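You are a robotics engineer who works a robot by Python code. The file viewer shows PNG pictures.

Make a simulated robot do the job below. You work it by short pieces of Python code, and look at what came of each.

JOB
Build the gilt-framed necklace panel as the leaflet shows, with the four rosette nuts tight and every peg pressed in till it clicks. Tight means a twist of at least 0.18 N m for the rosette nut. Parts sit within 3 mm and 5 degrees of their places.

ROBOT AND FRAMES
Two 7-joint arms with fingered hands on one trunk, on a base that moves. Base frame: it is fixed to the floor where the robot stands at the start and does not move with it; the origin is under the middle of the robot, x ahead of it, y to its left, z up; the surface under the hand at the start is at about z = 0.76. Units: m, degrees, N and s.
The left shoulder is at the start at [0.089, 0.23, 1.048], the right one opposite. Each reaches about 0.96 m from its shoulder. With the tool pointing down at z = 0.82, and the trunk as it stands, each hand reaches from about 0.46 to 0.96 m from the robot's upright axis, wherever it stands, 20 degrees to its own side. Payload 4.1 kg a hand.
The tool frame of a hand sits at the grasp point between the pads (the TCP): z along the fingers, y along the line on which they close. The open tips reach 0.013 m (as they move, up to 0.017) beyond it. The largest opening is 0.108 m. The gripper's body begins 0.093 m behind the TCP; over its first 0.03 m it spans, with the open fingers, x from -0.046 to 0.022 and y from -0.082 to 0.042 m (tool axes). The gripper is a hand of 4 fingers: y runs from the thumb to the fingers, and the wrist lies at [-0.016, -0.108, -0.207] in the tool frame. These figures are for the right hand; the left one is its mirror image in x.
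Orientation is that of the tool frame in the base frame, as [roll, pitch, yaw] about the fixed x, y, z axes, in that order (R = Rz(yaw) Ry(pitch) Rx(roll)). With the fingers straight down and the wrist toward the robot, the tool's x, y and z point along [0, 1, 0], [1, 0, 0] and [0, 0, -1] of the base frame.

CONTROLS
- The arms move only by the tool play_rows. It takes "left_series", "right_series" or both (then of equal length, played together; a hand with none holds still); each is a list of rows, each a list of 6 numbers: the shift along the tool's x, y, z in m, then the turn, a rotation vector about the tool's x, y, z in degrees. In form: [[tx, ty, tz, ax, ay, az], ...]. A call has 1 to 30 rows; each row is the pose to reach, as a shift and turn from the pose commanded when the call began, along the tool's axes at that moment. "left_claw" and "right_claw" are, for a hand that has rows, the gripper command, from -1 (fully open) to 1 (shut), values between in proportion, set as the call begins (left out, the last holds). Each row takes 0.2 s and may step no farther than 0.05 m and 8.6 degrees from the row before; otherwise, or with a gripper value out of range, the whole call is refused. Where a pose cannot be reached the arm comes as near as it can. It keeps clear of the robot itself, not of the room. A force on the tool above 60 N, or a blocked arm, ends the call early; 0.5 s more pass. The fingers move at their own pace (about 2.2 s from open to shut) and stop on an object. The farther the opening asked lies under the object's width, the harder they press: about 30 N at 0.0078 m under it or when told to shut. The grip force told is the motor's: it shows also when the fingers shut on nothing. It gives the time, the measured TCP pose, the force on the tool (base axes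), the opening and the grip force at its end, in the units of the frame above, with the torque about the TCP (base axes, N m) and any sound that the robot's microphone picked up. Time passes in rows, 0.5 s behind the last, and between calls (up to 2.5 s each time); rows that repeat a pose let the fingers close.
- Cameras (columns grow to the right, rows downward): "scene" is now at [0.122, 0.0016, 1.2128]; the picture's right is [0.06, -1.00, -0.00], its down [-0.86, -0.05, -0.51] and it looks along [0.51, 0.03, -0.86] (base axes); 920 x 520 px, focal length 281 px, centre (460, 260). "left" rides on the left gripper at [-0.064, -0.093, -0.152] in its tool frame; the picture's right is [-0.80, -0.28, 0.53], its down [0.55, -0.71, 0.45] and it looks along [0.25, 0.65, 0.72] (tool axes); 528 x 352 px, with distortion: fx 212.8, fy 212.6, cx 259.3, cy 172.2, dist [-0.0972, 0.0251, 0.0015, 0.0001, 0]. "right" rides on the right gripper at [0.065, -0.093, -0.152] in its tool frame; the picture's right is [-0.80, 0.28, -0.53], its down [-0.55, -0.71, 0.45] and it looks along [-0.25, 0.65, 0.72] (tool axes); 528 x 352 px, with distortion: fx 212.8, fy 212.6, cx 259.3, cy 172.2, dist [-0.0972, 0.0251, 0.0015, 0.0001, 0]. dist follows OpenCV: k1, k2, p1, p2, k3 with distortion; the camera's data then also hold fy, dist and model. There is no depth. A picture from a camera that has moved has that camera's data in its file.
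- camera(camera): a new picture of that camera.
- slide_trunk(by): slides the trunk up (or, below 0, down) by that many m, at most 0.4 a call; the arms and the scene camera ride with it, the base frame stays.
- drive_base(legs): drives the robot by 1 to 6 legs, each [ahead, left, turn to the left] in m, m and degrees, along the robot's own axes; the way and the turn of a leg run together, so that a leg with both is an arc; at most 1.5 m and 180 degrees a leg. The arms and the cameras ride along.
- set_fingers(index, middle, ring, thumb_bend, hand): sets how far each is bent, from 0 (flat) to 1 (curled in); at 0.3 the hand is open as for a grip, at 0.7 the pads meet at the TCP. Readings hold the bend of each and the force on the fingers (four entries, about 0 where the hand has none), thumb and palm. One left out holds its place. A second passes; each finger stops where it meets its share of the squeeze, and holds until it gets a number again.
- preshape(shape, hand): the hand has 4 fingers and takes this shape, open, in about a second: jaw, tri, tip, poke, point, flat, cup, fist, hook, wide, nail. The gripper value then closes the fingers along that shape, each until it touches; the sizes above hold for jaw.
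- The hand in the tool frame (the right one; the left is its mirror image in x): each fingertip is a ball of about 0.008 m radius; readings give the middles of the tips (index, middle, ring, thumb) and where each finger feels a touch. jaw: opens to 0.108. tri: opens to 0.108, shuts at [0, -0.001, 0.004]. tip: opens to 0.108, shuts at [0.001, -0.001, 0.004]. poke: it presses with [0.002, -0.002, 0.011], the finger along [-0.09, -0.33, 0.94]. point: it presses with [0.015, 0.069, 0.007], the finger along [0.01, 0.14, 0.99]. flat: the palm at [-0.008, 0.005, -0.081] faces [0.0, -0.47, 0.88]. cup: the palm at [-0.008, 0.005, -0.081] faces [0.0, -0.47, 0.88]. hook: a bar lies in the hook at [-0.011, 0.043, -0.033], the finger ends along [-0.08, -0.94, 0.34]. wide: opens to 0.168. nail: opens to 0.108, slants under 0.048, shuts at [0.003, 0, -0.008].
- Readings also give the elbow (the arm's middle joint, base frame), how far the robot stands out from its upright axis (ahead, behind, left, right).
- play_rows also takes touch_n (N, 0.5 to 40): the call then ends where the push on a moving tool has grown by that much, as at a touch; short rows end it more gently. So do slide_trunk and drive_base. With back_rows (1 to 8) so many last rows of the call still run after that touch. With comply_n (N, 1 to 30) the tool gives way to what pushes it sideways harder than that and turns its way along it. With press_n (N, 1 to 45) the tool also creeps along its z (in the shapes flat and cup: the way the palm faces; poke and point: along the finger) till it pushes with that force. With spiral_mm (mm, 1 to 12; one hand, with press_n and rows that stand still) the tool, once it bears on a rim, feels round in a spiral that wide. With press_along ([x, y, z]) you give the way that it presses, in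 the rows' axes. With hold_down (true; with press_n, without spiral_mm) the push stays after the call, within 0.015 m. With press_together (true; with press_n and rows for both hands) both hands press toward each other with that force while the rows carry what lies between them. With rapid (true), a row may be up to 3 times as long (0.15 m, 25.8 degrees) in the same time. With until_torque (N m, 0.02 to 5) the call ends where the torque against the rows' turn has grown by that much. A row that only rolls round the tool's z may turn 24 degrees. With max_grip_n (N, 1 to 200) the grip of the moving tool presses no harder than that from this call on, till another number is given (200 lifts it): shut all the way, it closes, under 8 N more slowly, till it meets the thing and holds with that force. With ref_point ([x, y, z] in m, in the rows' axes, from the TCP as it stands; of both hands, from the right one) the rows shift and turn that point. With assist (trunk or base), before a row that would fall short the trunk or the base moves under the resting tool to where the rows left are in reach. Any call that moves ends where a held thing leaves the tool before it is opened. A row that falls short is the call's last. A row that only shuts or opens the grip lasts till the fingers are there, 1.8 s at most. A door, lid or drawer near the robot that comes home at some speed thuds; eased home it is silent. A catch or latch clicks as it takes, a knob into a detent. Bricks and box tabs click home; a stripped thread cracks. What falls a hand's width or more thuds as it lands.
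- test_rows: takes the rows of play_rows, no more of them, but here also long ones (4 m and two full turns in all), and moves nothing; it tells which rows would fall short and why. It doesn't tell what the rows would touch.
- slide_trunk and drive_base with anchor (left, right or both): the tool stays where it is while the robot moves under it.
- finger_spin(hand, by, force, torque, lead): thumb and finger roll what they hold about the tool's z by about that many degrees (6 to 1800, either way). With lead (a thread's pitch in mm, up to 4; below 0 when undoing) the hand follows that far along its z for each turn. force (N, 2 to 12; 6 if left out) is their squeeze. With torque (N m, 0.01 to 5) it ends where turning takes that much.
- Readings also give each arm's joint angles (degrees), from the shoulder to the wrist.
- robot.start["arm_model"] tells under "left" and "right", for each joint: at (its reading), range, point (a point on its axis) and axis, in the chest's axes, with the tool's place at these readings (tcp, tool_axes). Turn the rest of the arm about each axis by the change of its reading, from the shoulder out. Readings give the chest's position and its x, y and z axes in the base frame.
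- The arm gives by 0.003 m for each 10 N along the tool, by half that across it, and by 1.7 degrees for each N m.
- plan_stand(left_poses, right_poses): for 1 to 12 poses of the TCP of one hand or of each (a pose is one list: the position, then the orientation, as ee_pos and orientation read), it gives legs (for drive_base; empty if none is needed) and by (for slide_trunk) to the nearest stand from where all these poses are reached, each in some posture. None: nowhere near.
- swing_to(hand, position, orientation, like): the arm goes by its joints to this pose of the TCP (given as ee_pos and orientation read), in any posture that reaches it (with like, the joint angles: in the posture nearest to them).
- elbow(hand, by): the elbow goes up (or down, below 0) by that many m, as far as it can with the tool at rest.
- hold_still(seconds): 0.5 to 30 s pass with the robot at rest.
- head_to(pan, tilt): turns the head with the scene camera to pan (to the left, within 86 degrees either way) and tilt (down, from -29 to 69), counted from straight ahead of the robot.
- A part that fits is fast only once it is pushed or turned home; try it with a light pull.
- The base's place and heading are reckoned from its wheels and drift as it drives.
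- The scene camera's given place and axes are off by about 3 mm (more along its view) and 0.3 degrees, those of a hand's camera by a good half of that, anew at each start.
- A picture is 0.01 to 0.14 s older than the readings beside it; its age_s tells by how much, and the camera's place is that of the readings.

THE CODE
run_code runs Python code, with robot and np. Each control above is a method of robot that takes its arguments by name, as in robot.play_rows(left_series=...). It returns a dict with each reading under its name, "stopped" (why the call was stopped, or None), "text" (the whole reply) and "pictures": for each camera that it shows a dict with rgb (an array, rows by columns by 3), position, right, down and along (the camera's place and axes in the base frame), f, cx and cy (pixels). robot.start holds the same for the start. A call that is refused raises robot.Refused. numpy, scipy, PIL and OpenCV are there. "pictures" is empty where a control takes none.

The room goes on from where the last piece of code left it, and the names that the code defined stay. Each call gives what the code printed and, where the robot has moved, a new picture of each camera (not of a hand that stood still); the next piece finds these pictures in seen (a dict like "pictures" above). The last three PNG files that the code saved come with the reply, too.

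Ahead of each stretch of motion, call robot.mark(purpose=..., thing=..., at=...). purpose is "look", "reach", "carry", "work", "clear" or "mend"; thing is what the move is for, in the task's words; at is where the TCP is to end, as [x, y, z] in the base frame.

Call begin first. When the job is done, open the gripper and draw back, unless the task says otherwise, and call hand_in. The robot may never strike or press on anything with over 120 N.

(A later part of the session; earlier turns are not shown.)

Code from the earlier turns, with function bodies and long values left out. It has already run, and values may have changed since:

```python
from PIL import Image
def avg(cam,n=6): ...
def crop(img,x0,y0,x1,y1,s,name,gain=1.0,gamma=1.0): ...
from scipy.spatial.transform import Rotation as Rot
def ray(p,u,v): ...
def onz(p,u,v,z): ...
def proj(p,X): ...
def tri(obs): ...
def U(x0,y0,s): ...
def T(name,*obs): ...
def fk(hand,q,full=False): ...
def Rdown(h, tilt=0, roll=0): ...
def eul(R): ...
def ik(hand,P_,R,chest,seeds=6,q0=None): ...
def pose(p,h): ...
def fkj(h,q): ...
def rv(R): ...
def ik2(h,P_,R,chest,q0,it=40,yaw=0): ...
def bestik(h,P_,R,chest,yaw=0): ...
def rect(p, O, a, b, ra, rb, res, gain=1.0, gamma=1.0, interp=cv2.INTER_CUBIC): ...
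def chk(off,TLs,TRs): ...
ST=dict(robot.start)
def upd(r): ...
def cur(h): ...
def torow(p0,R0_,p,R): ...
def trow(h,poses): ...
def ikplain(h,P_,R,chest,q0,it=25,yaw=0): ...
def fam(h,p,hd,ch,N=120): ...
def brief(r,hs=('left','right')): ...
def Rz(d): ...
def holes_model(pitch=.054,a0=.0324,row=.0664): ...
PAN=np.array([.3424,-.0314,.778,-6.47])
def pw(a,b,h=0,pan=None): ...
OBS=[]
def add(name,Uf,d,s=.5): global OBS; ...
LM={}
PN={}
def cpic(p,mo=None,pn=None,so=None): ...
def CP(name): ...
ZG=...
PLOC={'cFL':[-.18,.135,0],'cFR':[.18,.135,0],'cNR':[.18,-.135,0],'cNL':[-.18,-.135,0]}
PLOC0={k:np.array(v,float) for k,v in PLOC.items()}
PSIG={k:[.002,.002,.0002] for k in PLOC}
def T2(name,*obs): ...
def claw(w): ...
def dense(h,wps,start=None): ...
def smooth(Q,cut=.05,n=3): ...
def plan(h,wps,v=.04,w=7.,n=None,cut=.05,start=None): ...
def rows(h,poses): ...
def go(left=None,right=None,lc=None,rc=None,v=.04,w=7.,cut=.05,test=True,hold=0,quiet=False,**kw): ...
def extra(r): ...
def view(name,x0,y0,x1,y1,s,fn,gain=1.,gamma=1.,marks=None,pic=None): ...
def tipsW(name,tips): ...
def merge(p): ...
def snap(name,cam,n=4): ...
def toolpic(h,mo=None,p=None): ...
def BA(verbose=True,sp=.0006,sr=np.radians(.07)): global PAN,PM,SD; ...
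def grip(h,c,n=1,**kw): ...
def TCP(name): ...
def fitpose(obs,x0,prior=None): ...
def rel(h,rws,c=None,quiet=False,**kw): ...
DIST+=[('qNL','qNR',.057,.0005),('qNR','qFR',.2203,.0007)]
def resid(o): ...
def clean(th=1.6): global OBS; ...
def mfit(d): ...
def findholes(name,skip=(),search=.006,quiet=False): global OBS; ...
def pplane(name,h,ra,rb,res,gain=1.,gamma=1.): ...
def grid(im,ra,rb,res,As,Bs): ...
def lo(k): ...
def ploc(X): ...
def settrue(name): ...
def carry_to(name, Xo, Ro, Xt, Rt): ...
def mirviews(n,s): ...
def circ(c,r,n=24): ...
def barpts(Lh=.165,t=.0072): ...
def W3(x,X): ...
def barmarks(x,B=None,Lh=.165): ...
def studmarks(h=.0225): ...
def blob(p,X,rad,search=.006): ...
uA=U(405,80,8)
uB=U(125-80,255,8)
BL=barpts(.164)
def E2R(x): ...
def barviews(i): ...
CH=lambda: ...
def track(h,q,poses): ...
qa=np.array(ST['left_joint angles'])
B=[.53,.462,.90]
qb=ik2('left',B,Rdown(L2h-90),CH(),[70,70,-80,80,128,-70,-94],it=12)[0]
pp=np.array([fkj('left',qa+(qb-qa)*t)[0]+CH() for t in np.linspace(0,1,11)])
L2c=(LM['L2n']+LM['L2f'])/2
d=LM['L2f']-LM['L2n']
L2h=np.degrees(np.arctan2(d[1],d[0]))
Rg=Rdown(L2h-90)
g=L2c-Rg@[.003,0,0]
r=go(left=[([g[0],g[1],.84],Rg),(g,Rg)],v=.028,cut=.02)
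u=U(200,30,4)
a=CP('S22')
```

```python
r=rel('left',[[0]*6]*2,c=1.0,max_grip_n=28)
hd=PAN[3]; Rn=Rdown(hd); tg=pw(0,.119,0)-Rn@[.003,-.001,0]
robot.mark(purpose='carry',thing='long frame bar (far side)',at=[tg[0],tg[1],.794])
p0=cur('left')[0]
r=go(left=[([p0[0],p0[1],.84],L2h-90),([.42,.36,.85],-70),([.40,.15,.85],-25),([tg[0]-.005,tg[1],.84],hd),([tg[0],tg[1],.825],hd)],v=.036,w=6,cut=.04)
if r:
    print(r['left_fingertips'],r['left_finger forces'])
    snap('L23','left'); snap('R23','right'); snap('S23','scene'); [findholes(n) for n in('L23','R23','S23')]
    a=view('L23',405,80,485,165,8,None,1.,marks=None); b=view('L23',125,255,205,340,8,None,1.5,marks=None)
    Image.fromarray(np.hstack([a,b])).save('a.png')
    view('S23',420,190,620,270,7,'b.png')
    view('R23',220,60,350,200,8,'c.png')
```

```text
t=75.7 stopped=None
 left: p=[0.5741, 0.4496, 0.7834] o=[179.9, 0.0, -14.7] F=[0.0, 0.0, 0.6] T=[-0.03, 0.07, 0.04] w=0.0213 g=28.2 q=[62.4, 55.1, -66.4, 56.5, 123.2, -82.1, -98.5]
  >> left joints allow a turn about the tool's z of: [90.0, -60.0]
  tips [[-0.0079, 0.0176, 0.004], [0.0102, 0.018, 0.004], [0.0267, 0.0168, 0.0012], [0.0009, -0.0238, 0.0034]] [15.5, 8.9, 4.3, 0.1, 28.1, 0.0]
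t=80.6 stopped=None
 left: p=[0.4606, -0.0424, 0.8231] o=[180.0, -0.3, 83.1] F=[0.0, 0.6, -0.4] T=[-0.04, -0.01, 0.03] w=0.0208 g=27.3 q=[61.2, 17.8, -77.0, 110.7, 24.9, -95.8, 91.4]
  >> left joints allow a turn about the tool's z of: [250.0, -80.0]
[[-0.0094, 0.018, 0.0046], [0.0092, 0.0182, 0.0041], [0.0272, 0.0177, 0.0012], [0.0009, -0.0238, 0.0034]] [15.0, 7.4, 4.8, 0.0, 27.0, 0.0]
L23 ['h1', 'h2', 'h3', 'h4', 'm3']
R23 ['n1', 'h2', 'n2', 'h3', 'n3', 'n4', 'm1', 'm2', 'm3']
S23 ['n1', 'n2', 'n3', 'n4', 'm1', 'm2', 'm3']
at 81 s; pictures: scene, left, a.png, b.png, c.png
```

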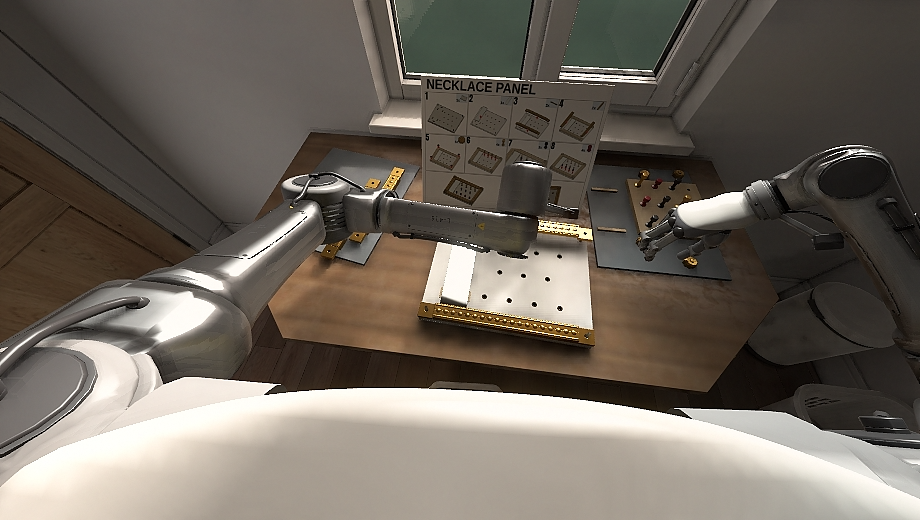

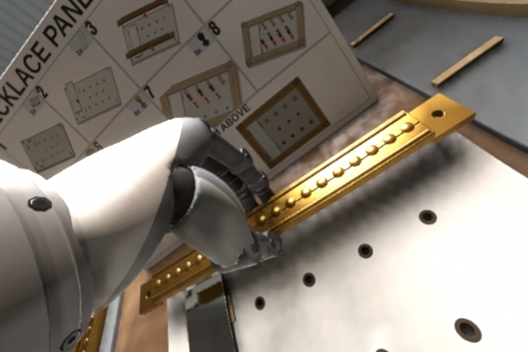

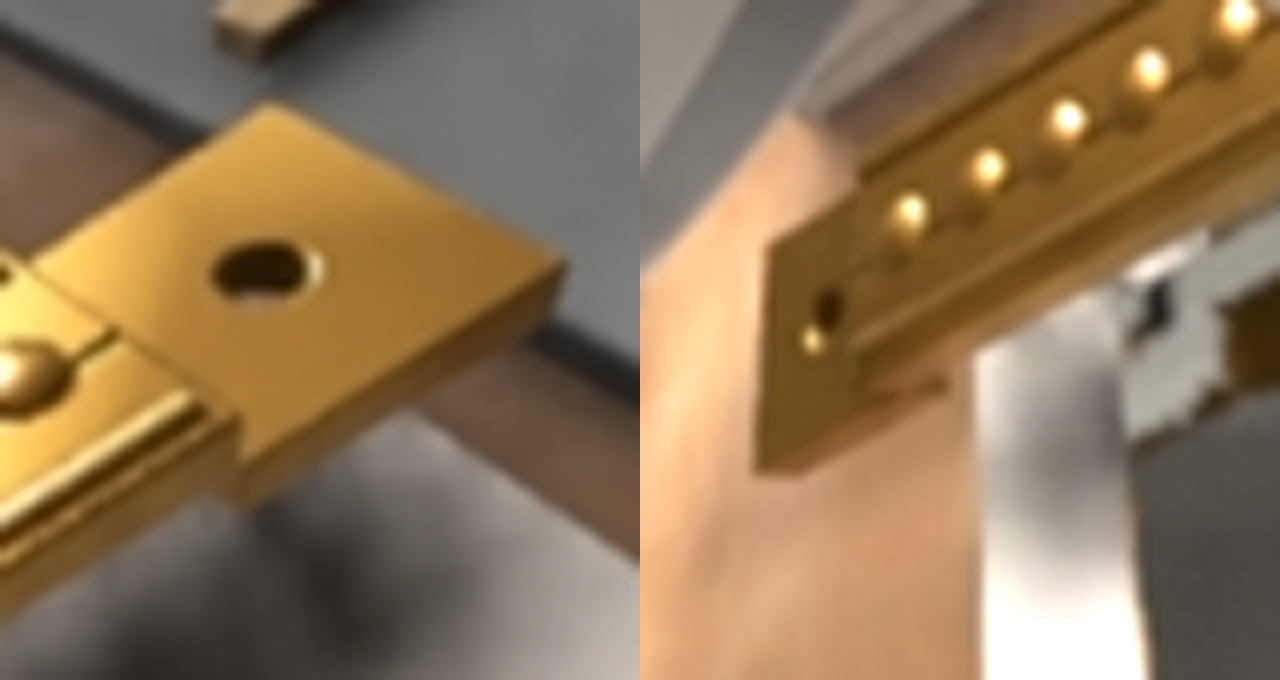

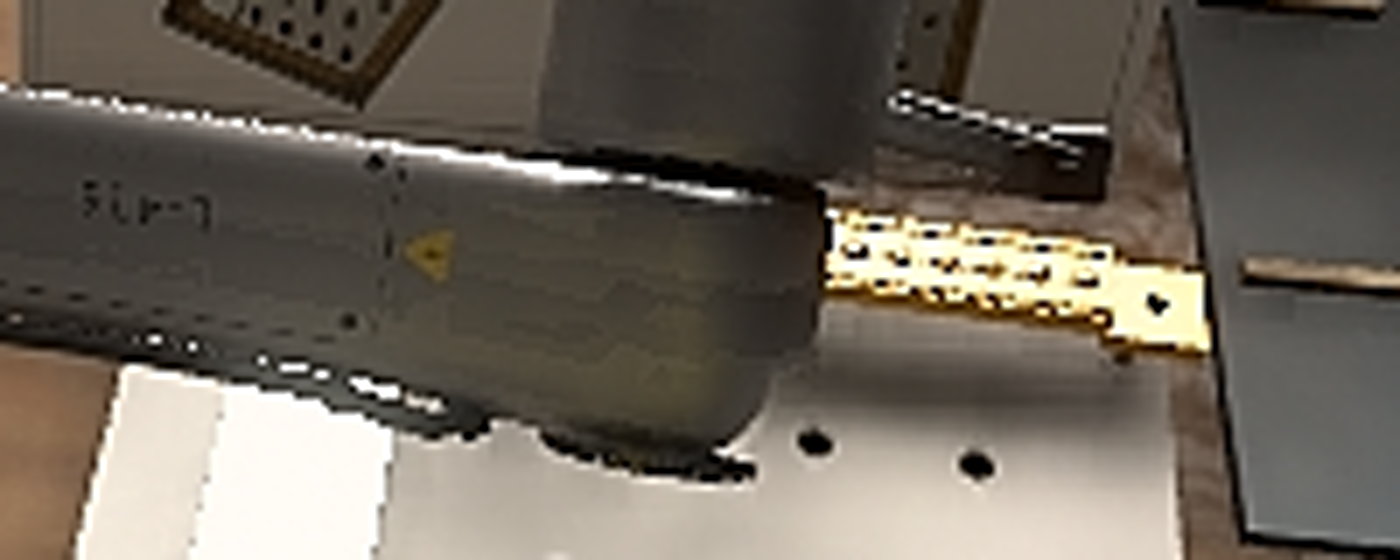

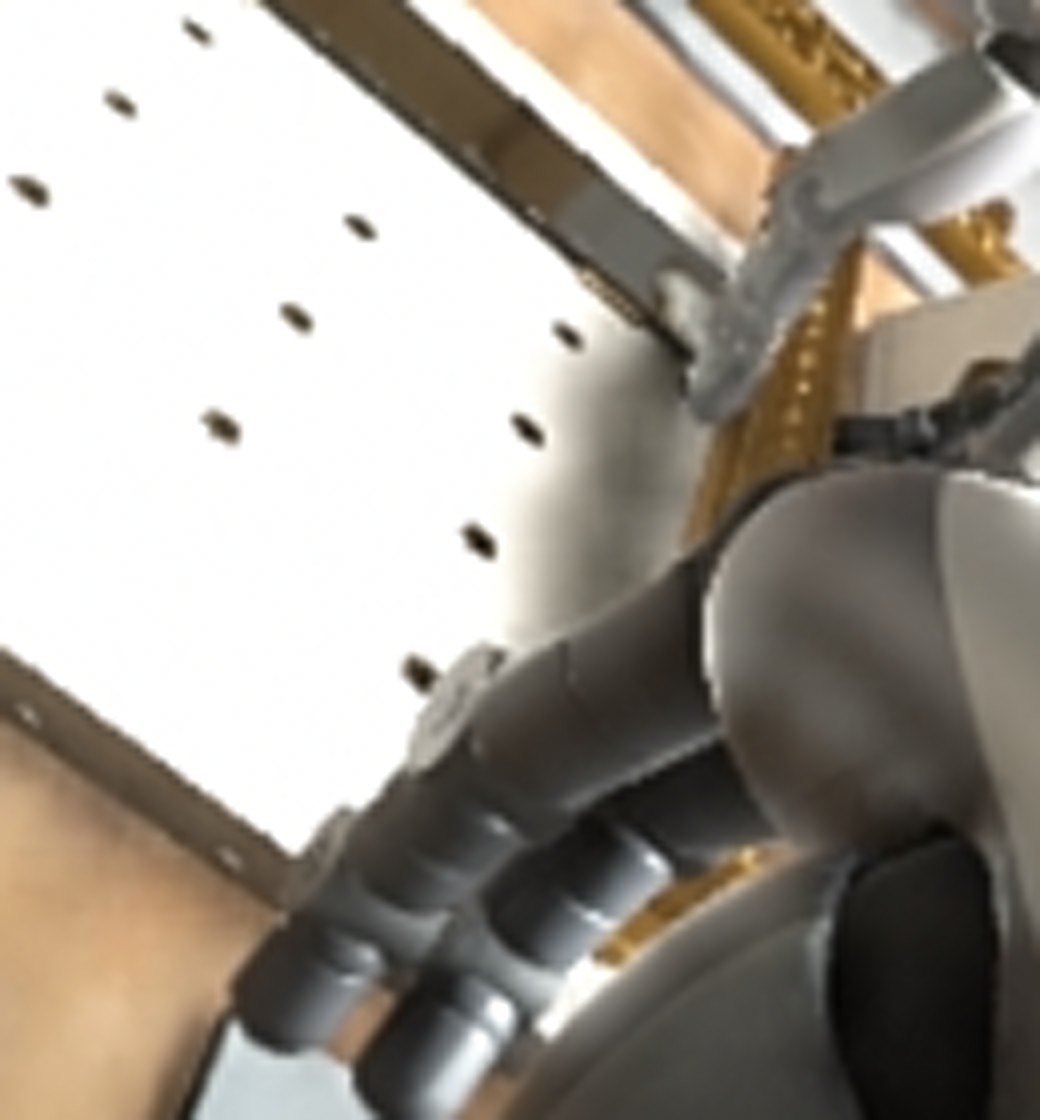

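```python
def holeres(n):
    e=[resid(o) for o in OBS if o[0]==n and o[1] in holes_model()]; print(n,len(e),np.round(np.mean(e,0),2) if e else '')
for n in('L23','R23','S23'): holeres(n)
BA(False); clean()
l,s=CP('L23'),CP('S23'); uS2=U(420,190,7)
ob=[(l,BL['hf'],uA(267,271),.25),(l,BL['fi'],uA(272,99),.3),(l,BL['fo'],uA(568,261),.3),(l,BL['no'],uB(754,473),.4),(l,BL['ni'],uB(765,244),.4),(l,BL['hn'],uB(822,320),.5),(s,BL['hf'],uS2(1158,303),.3)]
P_,R_=TCP('L23')
x,sd,e=fitpose(ob,np.r_[P_+R_@[.003,-.0015,.006],0,0,PAN[3]-90]); print(x,sd,e.round(1))
for k in('hf','hn'): print(k,ploc(W3(x,BL[k]))*1000)
BX=x; print('in tool',[R_.T@(W3(x,BL[k])-P_) for k in('hf','hn')]); print(PN['L23'])
Rt=Rot.from_euler('xyz',[0,0,PAN[3]-90],degrees=True).as_matrix()
p,R=carry_to('L23',BX[:3],E2R(BX),pw(0,.119,.0325),Rt); print(p,eul(R))
```

```text
L23 5 [1.66 0.6 ]
R23 9 [ 0.37 -0.14]
S23 7 [-0.03 -0.03]
[  0.4582  -0.0417   0.8143   0.2725   1.5596 -95.3985] [0.0002 0.0007 0.0003 0.6977 0.2494 0.1433] [-1.5 -0.   0.3  0.   1.  -0.4 -0.   1.6 -1.2 -0.6  1.7 -1.6 -0.5  1.9]
hf [165.7061 120.2114  29.2947]
hn [-162.0838  112.5925   38.2217]
in tool [array([-0.1626,  0.0016,  0.0119]), array([ 0.1652, -0.0063,  0.0044])]
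[-0.0007 -0.0005 -0.0008  0.0002 -0.0004  0.0012]
[ 0.4632 -0.0416  0.8212] [-179.8778158417128, 1.3282904112572853, 81.89008669706054]
at 81 s; pictures: none, as the robot has not moved
```

```python
p=p+[0,0,.0005]
r=go(left=[(p,R)],v=.003,w=.8,hold=1)
snap('L24','left'); snap('R24','right'); snap('S24','scene'); [findholes(n) for n in('L24','R24','S24')]
def v2(i):
    a=view('L'+i,405,80,485,165,8,None,1.,marks=None); b=view('L'+i,125,255,205,340,8,None,1.5,marks=None)
    Image.fromarray(np.hstack([a,b])).save('a.png')
    view('S'+i,550,210,610,255,16,'b.png')
v2('24'); view('R24',270,80,350,190,10,'c.png')
```

```text
t=82.5 stopped=None
 left: p=[0.4636, -0.0418, 0.8214] o=[-179.8, 1.5, 81.9] F=[-0.6, -0.6, -1.1] T=[0.0, 0.0, 0.02] w=0.0208 g=27.8 q=[60.5, 19.1, -76.4, 111.1, 25.0, -93.2, 90.3]
  >> left joints allow a turn about the tool's z of: [250.0, -80.0]
L24 ['h1', 'h2', 'h3', 'h4', 'm3']
R24 ['h1', 'n1', 'h2', 'n2', 'h3', 'n3', 'n4', 'm1', 'm2', 'm3']
S24 ['n1', 'n2', 'n3', 'n4', 'm1', 'm2', 'm3']
at 83 s; pictures: scene, a.png, b.png, c.png
```

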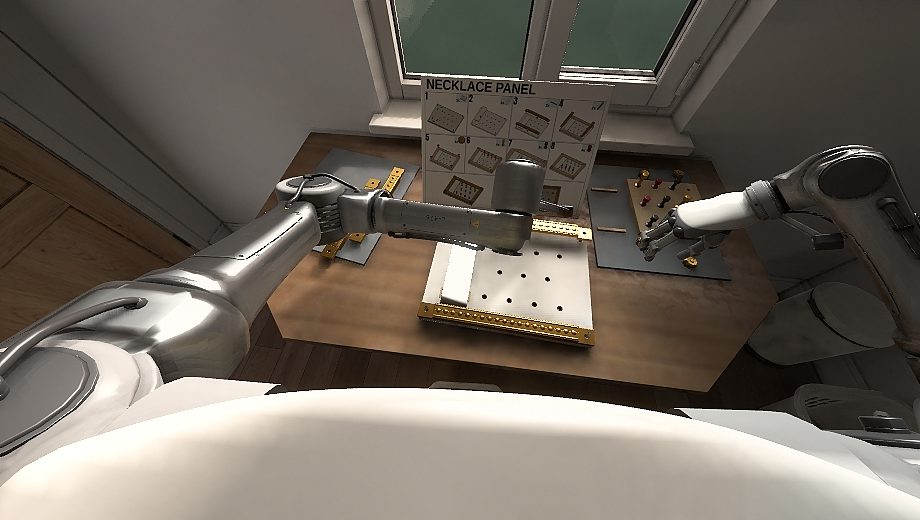

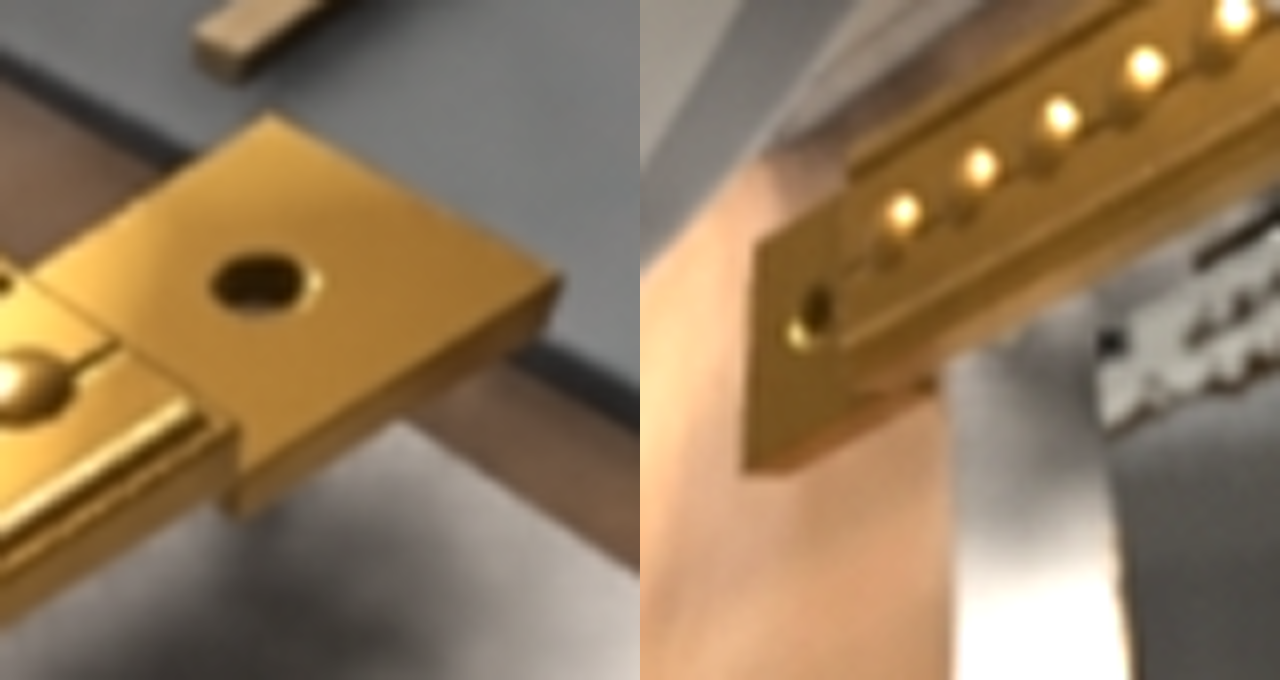

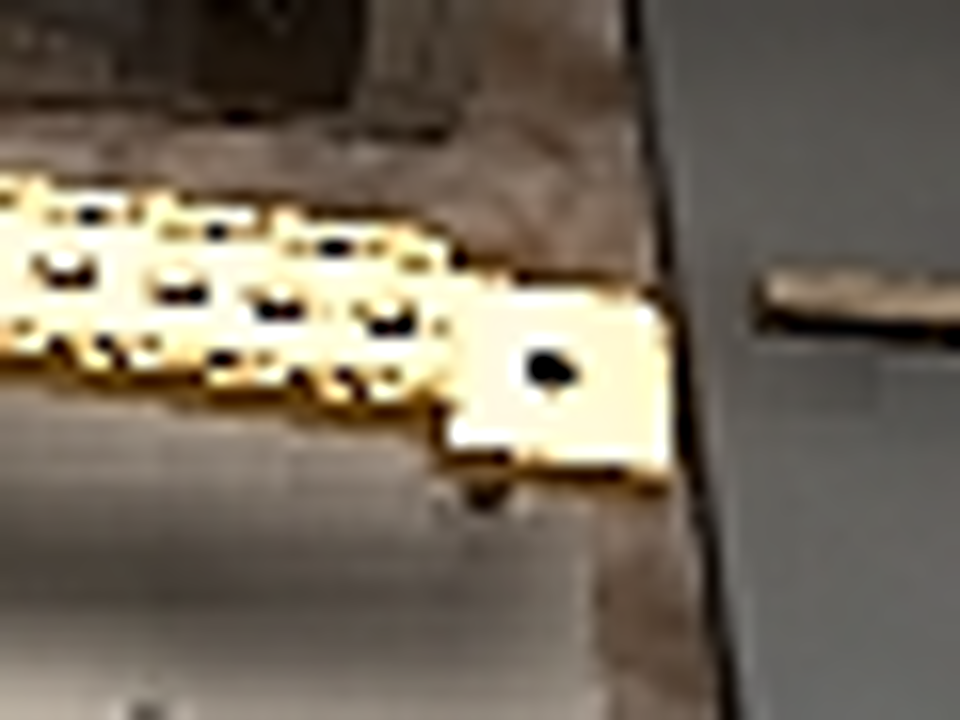

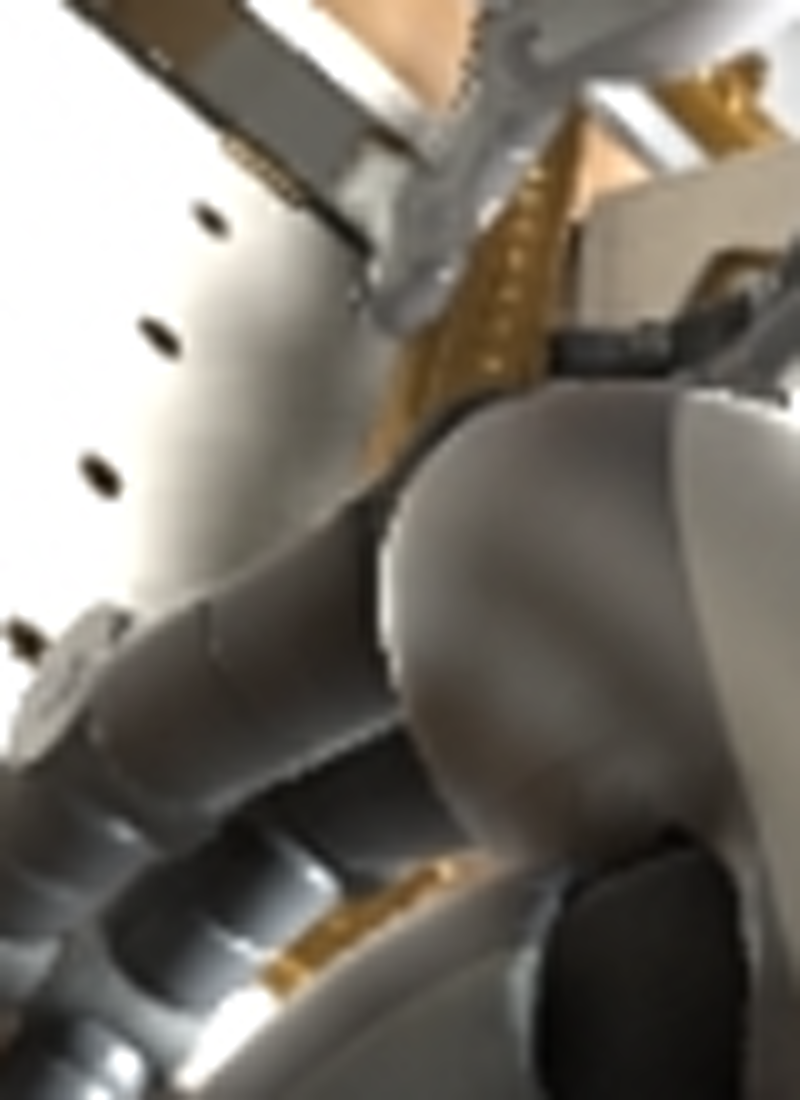

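```python
BA(False); clean()
BL['fo2']=(.148,-.016,0); BL['fo2b']=(.148,-.016,-.0072)
l,s=CP('L24'),CP('S24')
ob=[(l,BL['hf'],uA(265,283),.3),(l,BL['fi'],uA(271,110),.25),(l,BL['fo'],uA(565,274),.25),(l,BL['fo2'],uA(243,475),.35),(l,BL['no'],uB(744,473),.4),(l,BL['ni'],uB(754,244),.4),(l,BL['hn'],uB(812,320),.5),(s,BL['hf'],U(550,210,16)(552,371),.3)]
x,sd,e=fitpose(ob,BX); print(x,sd,e.round(1))
for k in('hf','hn'): print(k,ploc(W3(x,BL[k]))*1000)
P_,R_=TCP('L24'); BX=x; print('in tool',[R_.T@(W3(x,BL[k])-P_) for k in('hf','hn')]); print(PN['L24'])
# calibrate this single-camera fit on the near bar as it lay seated (L19)
l=CP('L19'); ob9=[(l,BL['hf'],uA(266,247),.3),(l,BL['fi'],uA(273,68),.25),(l,BL['fo'],uA(576,234),.25),(l,BL['fo2'],uA(243,443),.35),(l,BL['no'],uB(764,465),.4),(l,BL['ni'],uB(771,240),.4)]
x9,sd,e=fitpose(ob9,np.r_[pw(0,-.119,.007),0,0,-96.]); print(e.round(1),[ploc(W3(x9,BL[k]))*1000 for k in('hf','hn')])
mk={'s':circ(pw(.164,.119,0),.003),'t':circ(pw(.164,.119,.023),.003)}
view('L24',405,80,485,165,10,'a.png',1.3,marks={**barmarks(BX,Lh=.164),**mk})
```

```text
[  0.4609  -0.0387   0.8135  -0.1106  -0.0821 -96.9365] [0.0001 0.0005 0.0003 0.6077 0.1832 0.1046] [-2.3  0.  -0.6 -0.2  1.1  0.1  1.2  0.2 -0.3  1.5 -0.7 -0.7  1.6 -1.5  0.3  0.7]
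hf [162.5929 118.1834  33.1986]
hn [-165.4047  119.3428   32.7284]
in tool [array([-0.1611,  0.0005,  0.0115]), array([ 0.1667, -0.0059,  0.0037])]
[-0.     -0.0001 -0.0002  0.0003 -0.0003  0.0004]
[-1.9 -0.1 -0.3  0.1  0.5 -0.2  1.7  0.5  0.4  1.  -0.3 -1.5] [array([ 163.6202, -119.0309,    6.4056]), array([-164.3785, -119.0497,    7.3216])]
at 83 s; pictures: a.png
```

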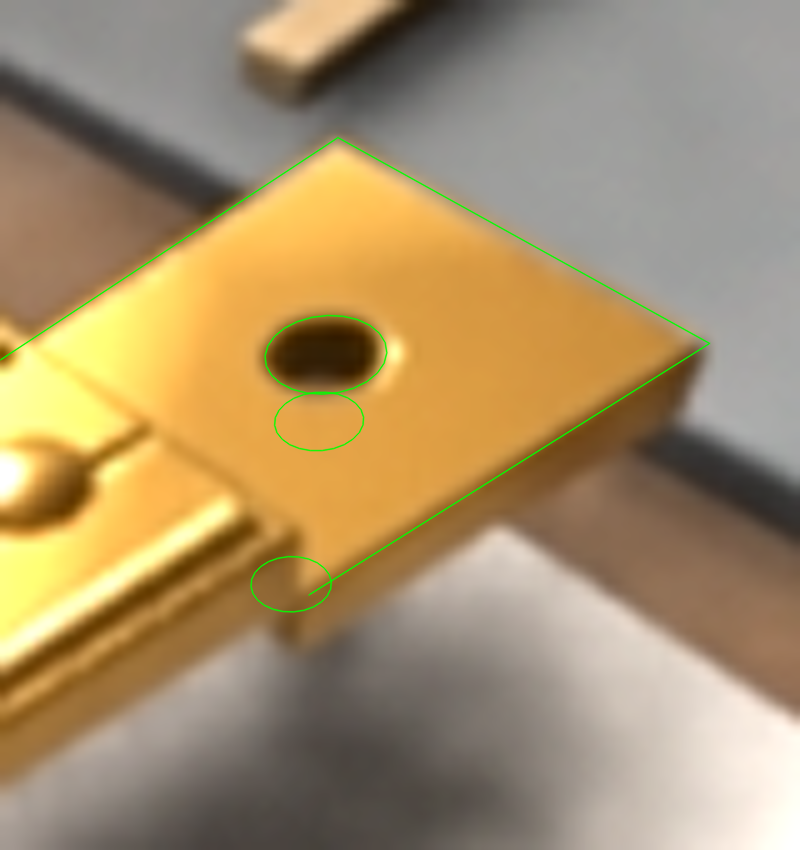

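```python
p,R=carry_to('L24',BX[:3],E2R(BX),pw(-.0003,.119,.0325),Rt)
ps=[(p,R),(p,R)]+[(p-[0,0,z],R) for z in(.0015,.003,.0045,.006,.008,.011,.014,.017,.019,.021,.0225,.024,.0255,.027,.0285,.03)]
r=rel('left',rows('left',ps),touch_n=4)
snap('L25','left'); snap('S25','scene'); [findholes(n) for n in('L25','S25')]
v2('25')
```

```text
t=86.5 stopped=stopped in row 18 (left hand): the force on the tool changed by as much as was asked; the commanded pose now lies on the row's line, as far along as the tool got
 left: p=[0.462, -0.0422, 0.7964] o=[-179.8, 1.5, 81.9] F=[0.3, -1.0, -0.3] T=[0.0, -0.03, 0.01] w=0.0209 g=28.1 q=[58.5, 18.5, -78.1, 108.8, 22.4, -90.8, 90.3]
  >> left joints allow a turn about the tool's z of: [80.0, -80.0]
  >> stopped in row 18 (left hand): the force on the tool changed by as much as was asked; the commanded pose now lies on the row's line, as far along as the tool got
  tips [[-0.0095, 0.0184, 0.0049], [0.0094, 0.0184, 0.0036], [0.0277, 0.0176, 0.0002], [0.0009, -0.0238, 0.0034]] [15.6, 7.8, 3.7, 0.1, 27.0, 0.0]
L25 ['h1', 'h2', 'h3', 'h4']
S25 ['n1', 'n2', 'h3', 'n3', 'h4', 'n4', 'm1', 'm2', 'm3']
at 87 s; pictures: scene, left, a.png, b.png
```

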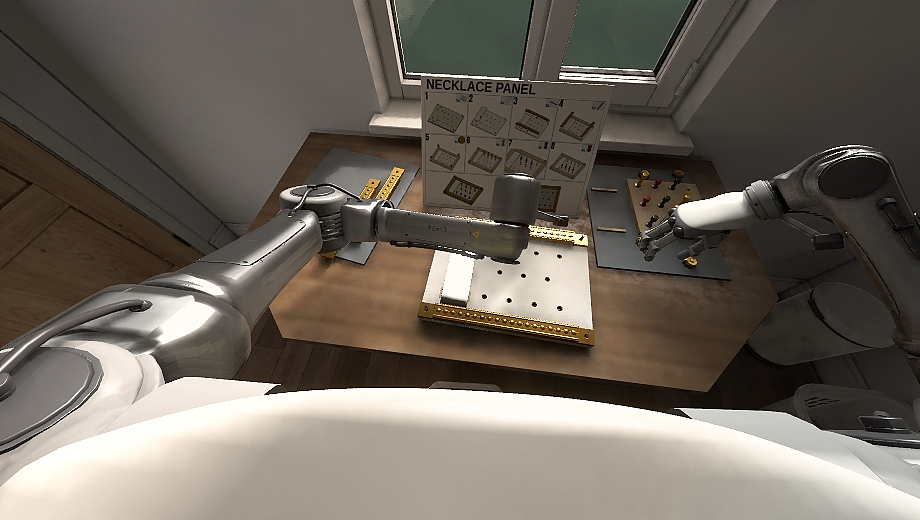

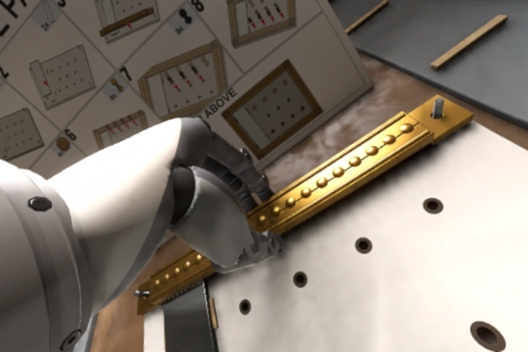

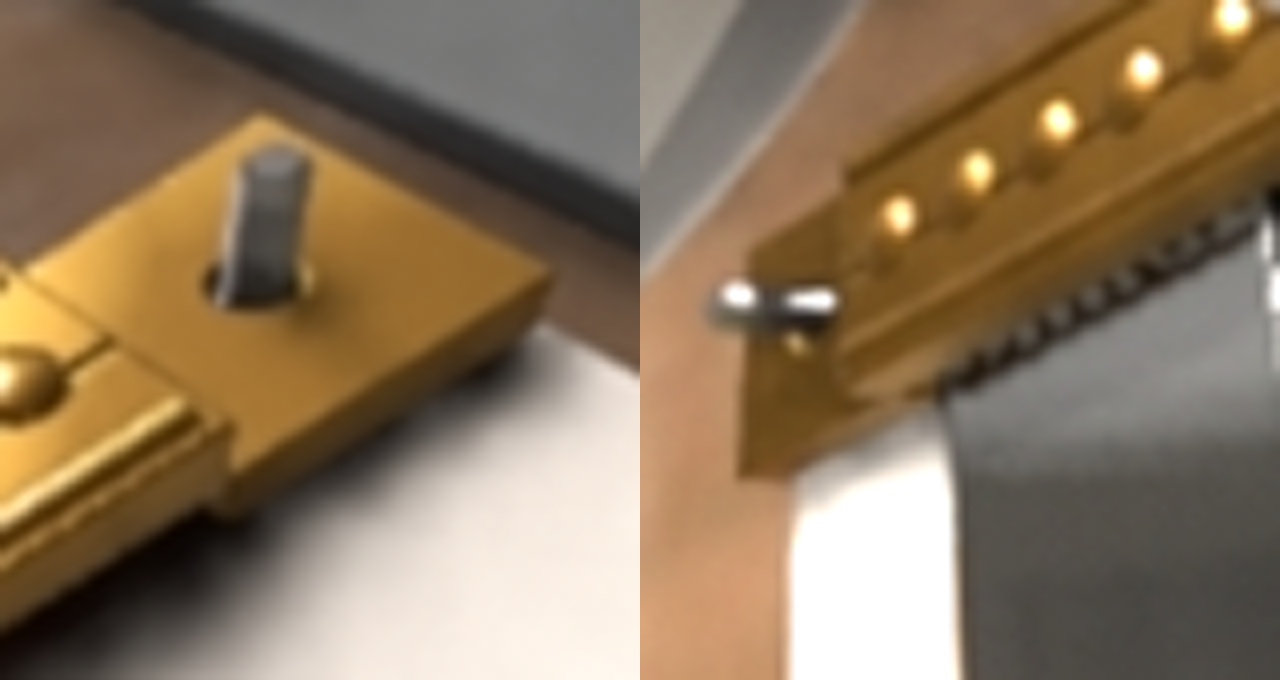

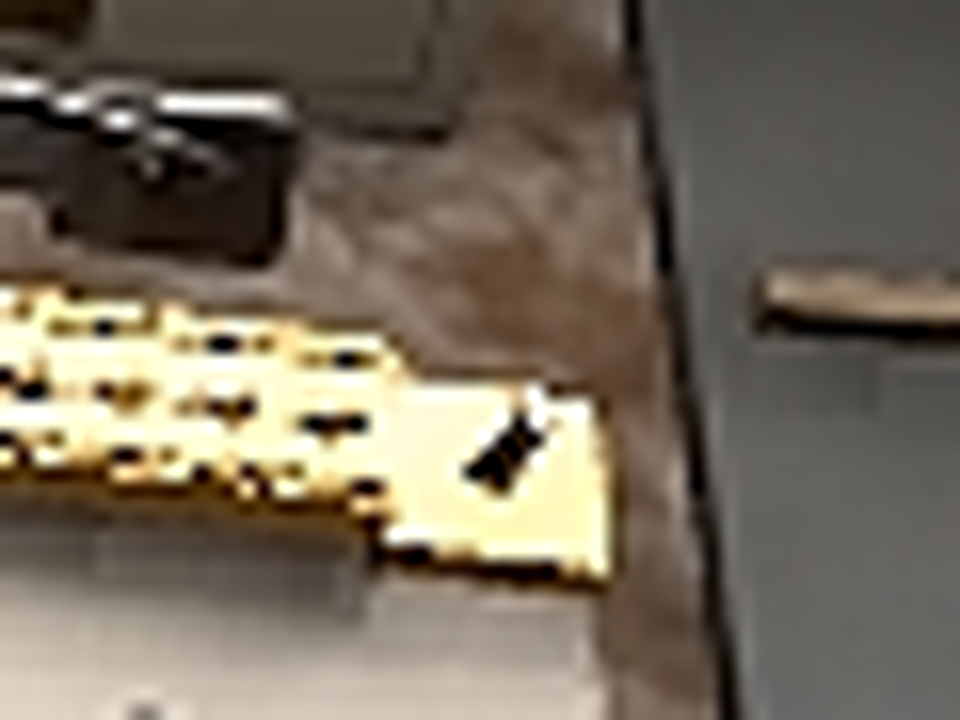

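```python
add('L25',uA,dict(sFR=(276,162)),.3); add('L25',uB,dict(sFL=(720,303)),.6)
for k,v in dict(sFR=(.164,.119,.023),sFL=(-.164,.119,.023)).items(): PLOC[k]=np.array(v); PLOC0[k]=np.array(v); PSIG[k]=[.0005,.0005,.0005]
add('L22',U(200,30,4),dict(T1n=(701,75)),.35); add('S22',U(280,140,8),dict(T1n=(396,890),T1f=(747,346),S2n=(620,766),S2f=(942,256)),.4)
ZG[7]+=['T1n','T1f']; DIST+=[('T1n','T1f',.238,.0007)]
BA(False); clean()
def barpose(k):
    c=(LM[k+'n']+LM[k+'f'])/2; d=LM[k+'f']-LM[k+'n']; return c,np.degrees(np.arctan2(d[1],d[0]))
Tc,Th=barpose('T1'); Sc,Sh=barpose('S2'); print(Tc,Th,Sc,Sh,Rz(Sh).T@(Tc-Sc))
robot.mark(purpose='clear',thing='long frame bar (far side)',at=[.455,-.04,.86])
r=rel('left',[[0]*6]*2,c=claw(.044),quiet=True); print(r['left_width'],r['left_fingertips'])
Rg=Rdown(Th-90); g=Tc-Rg@[0,.0075,0]
robot.mark(purpose='reach',thing='short frame bar (right side)',at=[g[0],g[1],.783])
p0=cur('left')[0]
r=go(left=[([p0[0]-.003,p0[1],.86],-8),([.41,.12,.87],-40),([.47,.33,.865],-92),([g[0],g[1],.84],Rg),([g[0],g[1],.808],Rg)],v=.045,w=7.5,cut=.035)
if r:
    print(r['left_fingertips'])
    snap('L26','left'); snap('S26','scene'); findholes('S26'); holeres('S26')
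    view('L26',130,60,480,330,4,'a.png',marks={k:LM[k] for k in['T1n','T1f','S2n','S2f']})
    view('S26',400,200,620,360,6,'b.png')
```

```text
[0.4962 0.3751 0.7852] -13.823798764446583 [0.5447 0.3163 0.7853] -14.816353034786198 [-0.0618  0.0445 -0.    ]
0.0446 [[-0.0092, 0.0286, 0.004], [0.0101, 0.0285, 0.0055], [0.0279, 0.0307, 0.0001], [0.0035, -0.0311, 0.003]]
t=92.6 stopped=None
 left: p=[0.4981, 0.3812, 0.8078] o=[-180.0, -0.1, -13.9] F=[0.4, -0.5, 0.1] T=[0.0, -0.04, -0.03] w=0.0446 g=0.0 q=[58.2, 67.4, -66.2, 91.5, 121.2, -67.7, -79.5]
  >> left joints allow a turn about the tool's z of: [130.0, -50.0]
[[-0.0092, 0.0286, 0.004], [0.0101, 0.0285, 0.0055], [0.027, 0.0301, -0.0007], [0.0027, -0.0291, 0.0028]]
S26 ['h1', 'n1', 'h2', 'n2', 'h3', 'n3', 'h4', 'n4', 'm1', 'm2', 'm3']
S26 11 [ 0.01 -0.01]
at 93 s; pictures: scene, left, a.png, b.png
```

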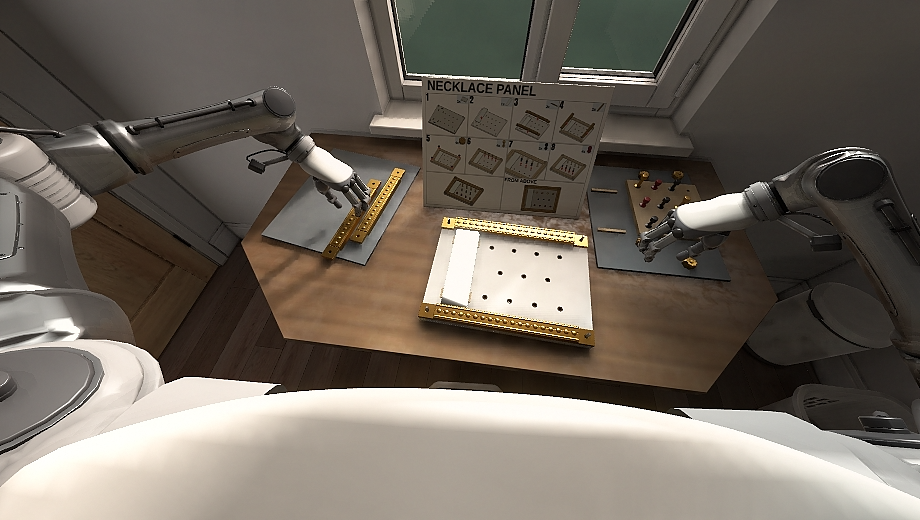

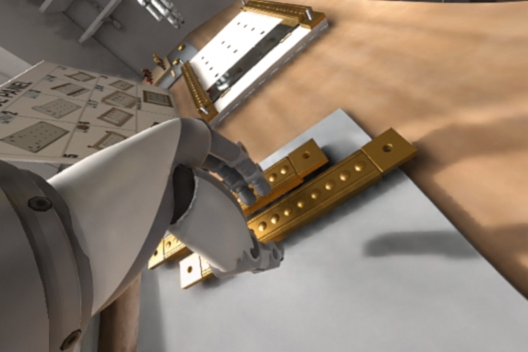

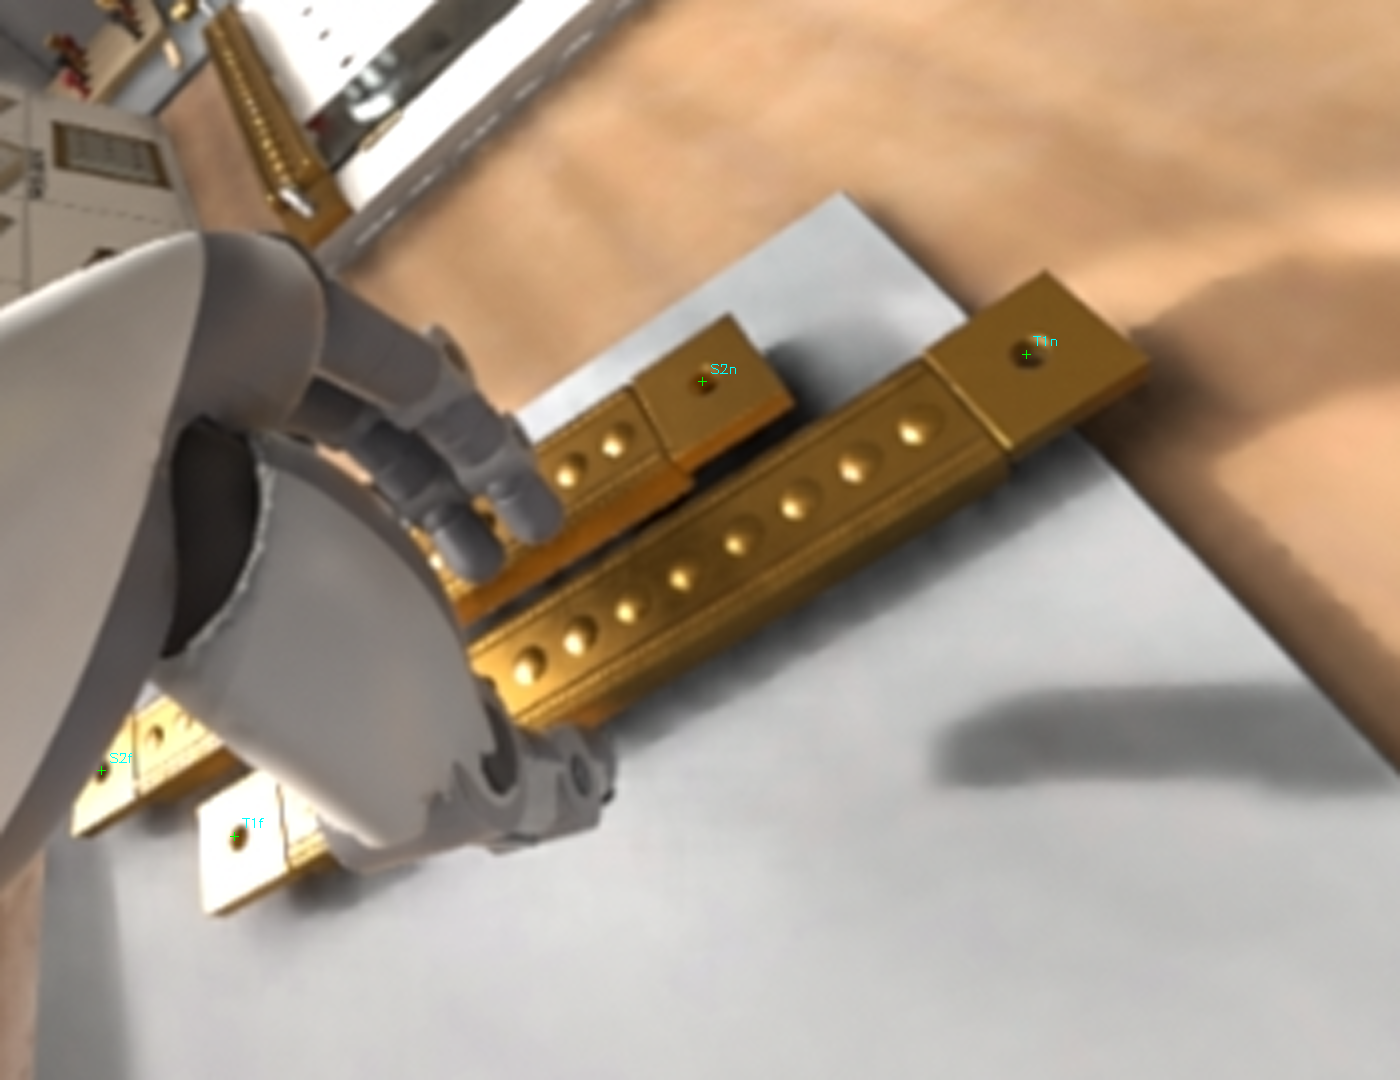

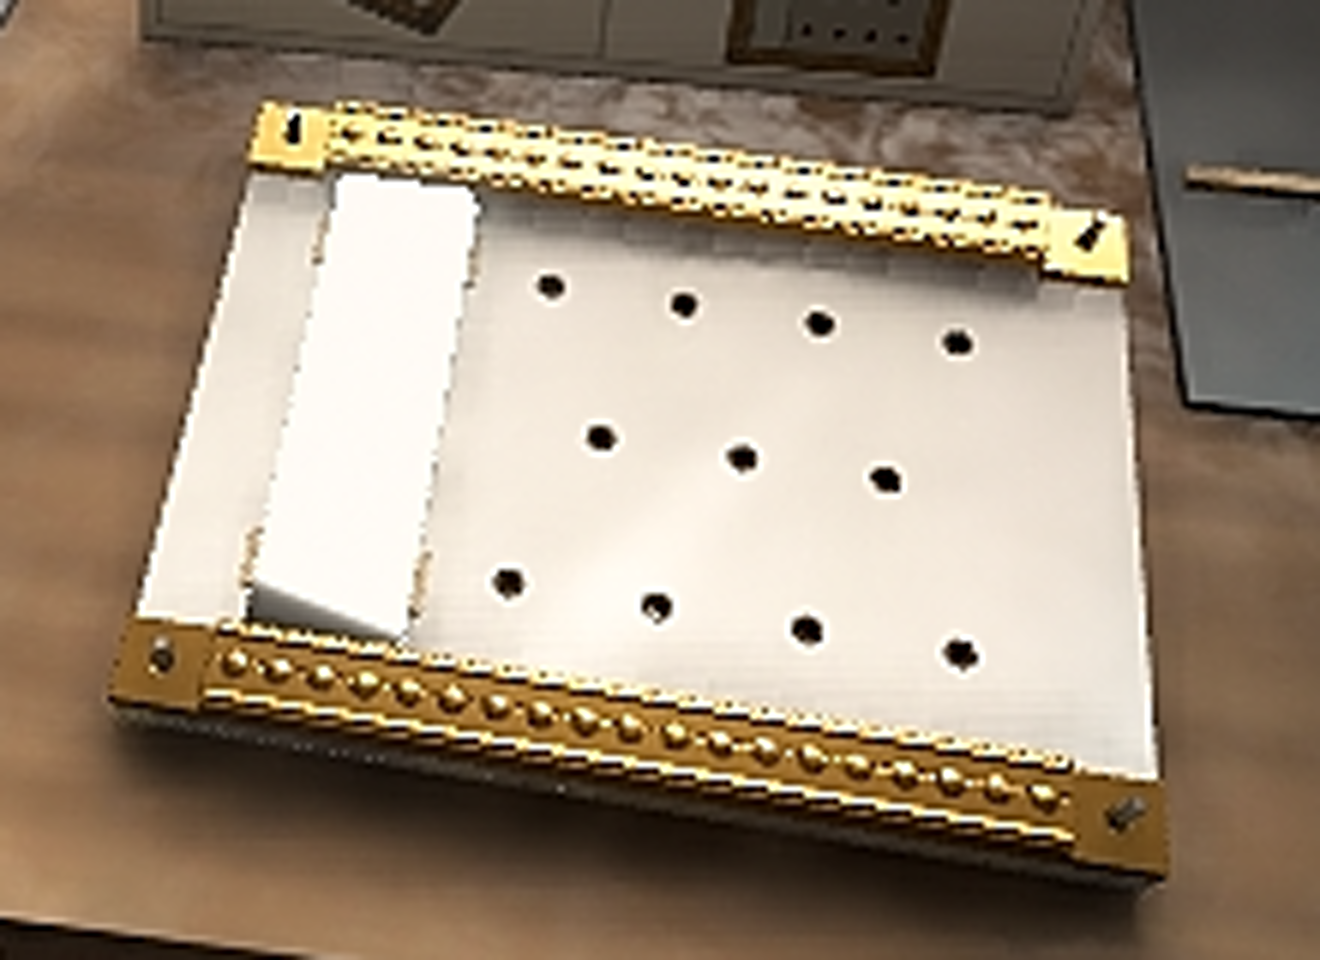

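```python
u=U(130,60,4); add('L26',u,dict(T1n=(1028,353),T1f=(238,837),S2n=(705,379),S2f=(103,771)),.3); BA(False); clean()
P_,R_=settrue('L26')
tl=lambda X:R_.T@(X-P_)
Tc,Th=barpose('T1'); Sc,Sh=barpose('S2'); print(tl(Tc),tl(LM['T1n']),tl(LM['T1f']),tl(LM['S2n']),tl(LM['S2f']))
yS=np.interp(0,[tl(LM['S2n'])[0],tl(LM['S2f'])[0]],[tl(LM['S2n'])[1],tl(LM['S2f'])[1]]); gap=(tl(Tc)[1]+yS)/2; print(gap,yS-tl(Tc)[1]-.032)
dy=gap-.0286; dx=tl(Tc)[0]-.0005
r=rel('left',[[dx,dy,z,0,0,0] for z in(.003,.006,.008,.010,.0115,.013,.0145,.016)],touch_n=2)
```

```text
[-0.0009  0.006   0.0232] [-0.1198  0.0064  0.0229] [0.118  0.0057 0.0234] [-0.0588  0.0499  0.0229] [0.1792 0.0535 0.0233]
0.02842054308077545 0.012751172804698147
t=94.5 stopped=None
 left: p=[0.4978, 0.3815, 0.7927] o=[-180.0, -0.1, -13.9] F=[-0.1, -0.4, 1.2] T=[-0.01, 0.02, 0.0] w=0.0446 g=0.1 q=[56.9, 66.5, -66.2, 90.5, 120.4, -67.1, -80.5]
  >> left joints allow a turn about the tool's z of: [130.0, -50.0]
  tips [[-0.0092, 0.0286, 0.004], [0.0101, 0.0285, 0.0055], [0.0283, 0.0298, 0.0007], [0.0027, -0.0291, 0.0028]] [0.0, 0.4, 0.1, 0.0, 0.0, 0.0]
at 95 s; pictures: scene, left
```

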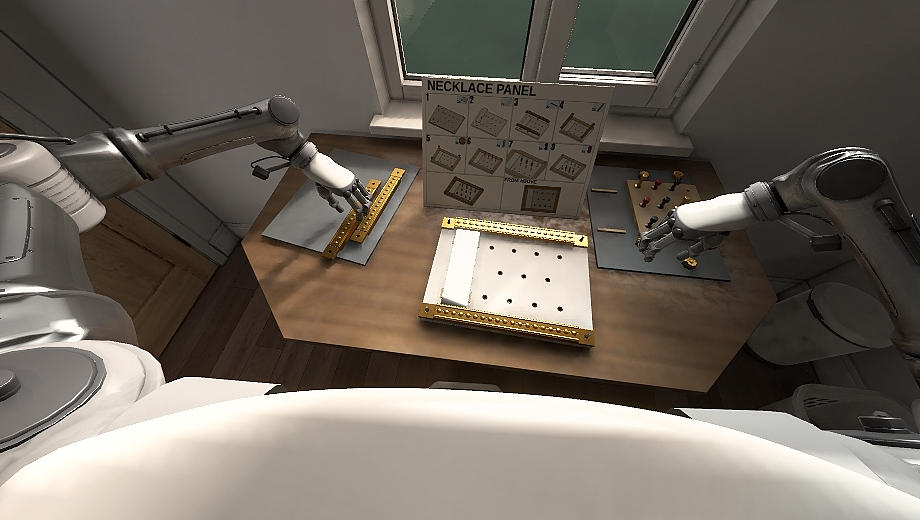

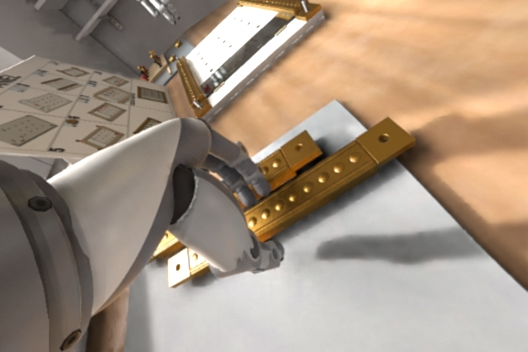

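```python
robot.mark(purpose='mend',thing='short frame bar (draw it clear of its neighbour)',at=[.501,.393,.784])
r=rel('left',[[0,-.003,0,0,0,0],[0,-.007,.001,0,0,0],[0,-.011,.003,0,0,0],[0,-.015,.006,0,0,0],[0,-.016,.008,0,0,0],[-.001,-.014,.0085,0,0,0],[-.0015,-.0125,.0085,0,0,0]],touch_n=8)
snap('L27','left'); view('L27',130,60,480,330,4,'a.png',marks={k:LM[k] for k in['T1n','T1f','S2n','S2f']})
```

```text
t=96.3 stopped=None
 left: p=[0.5004, 0.3946, 0.7844] o=[-180.0, -0.1, -13.9] F=[0.1, 0.6, 0.8] T=[-0.01, 0.02, -0.01] w=0.0443 g=0.0 q=[55.8, 66.2, -65.7, 88.2, 120.5, -68.0, -82.8]
  >> left joints allow a turn about the tool's z of: [120.0, -50.0]
  tips [[-0.0093, 0.0294, 0.0042], [0.0101, 0.0285, 0.0055], [0.0265, 0.03, -0.0001], [0.0027, -0.0291, 0.0028]] [0.0, 0.4, 0.1, 0.0, 0.1, 0.0]
at 96 s; pictures: scene, left, a.png
```

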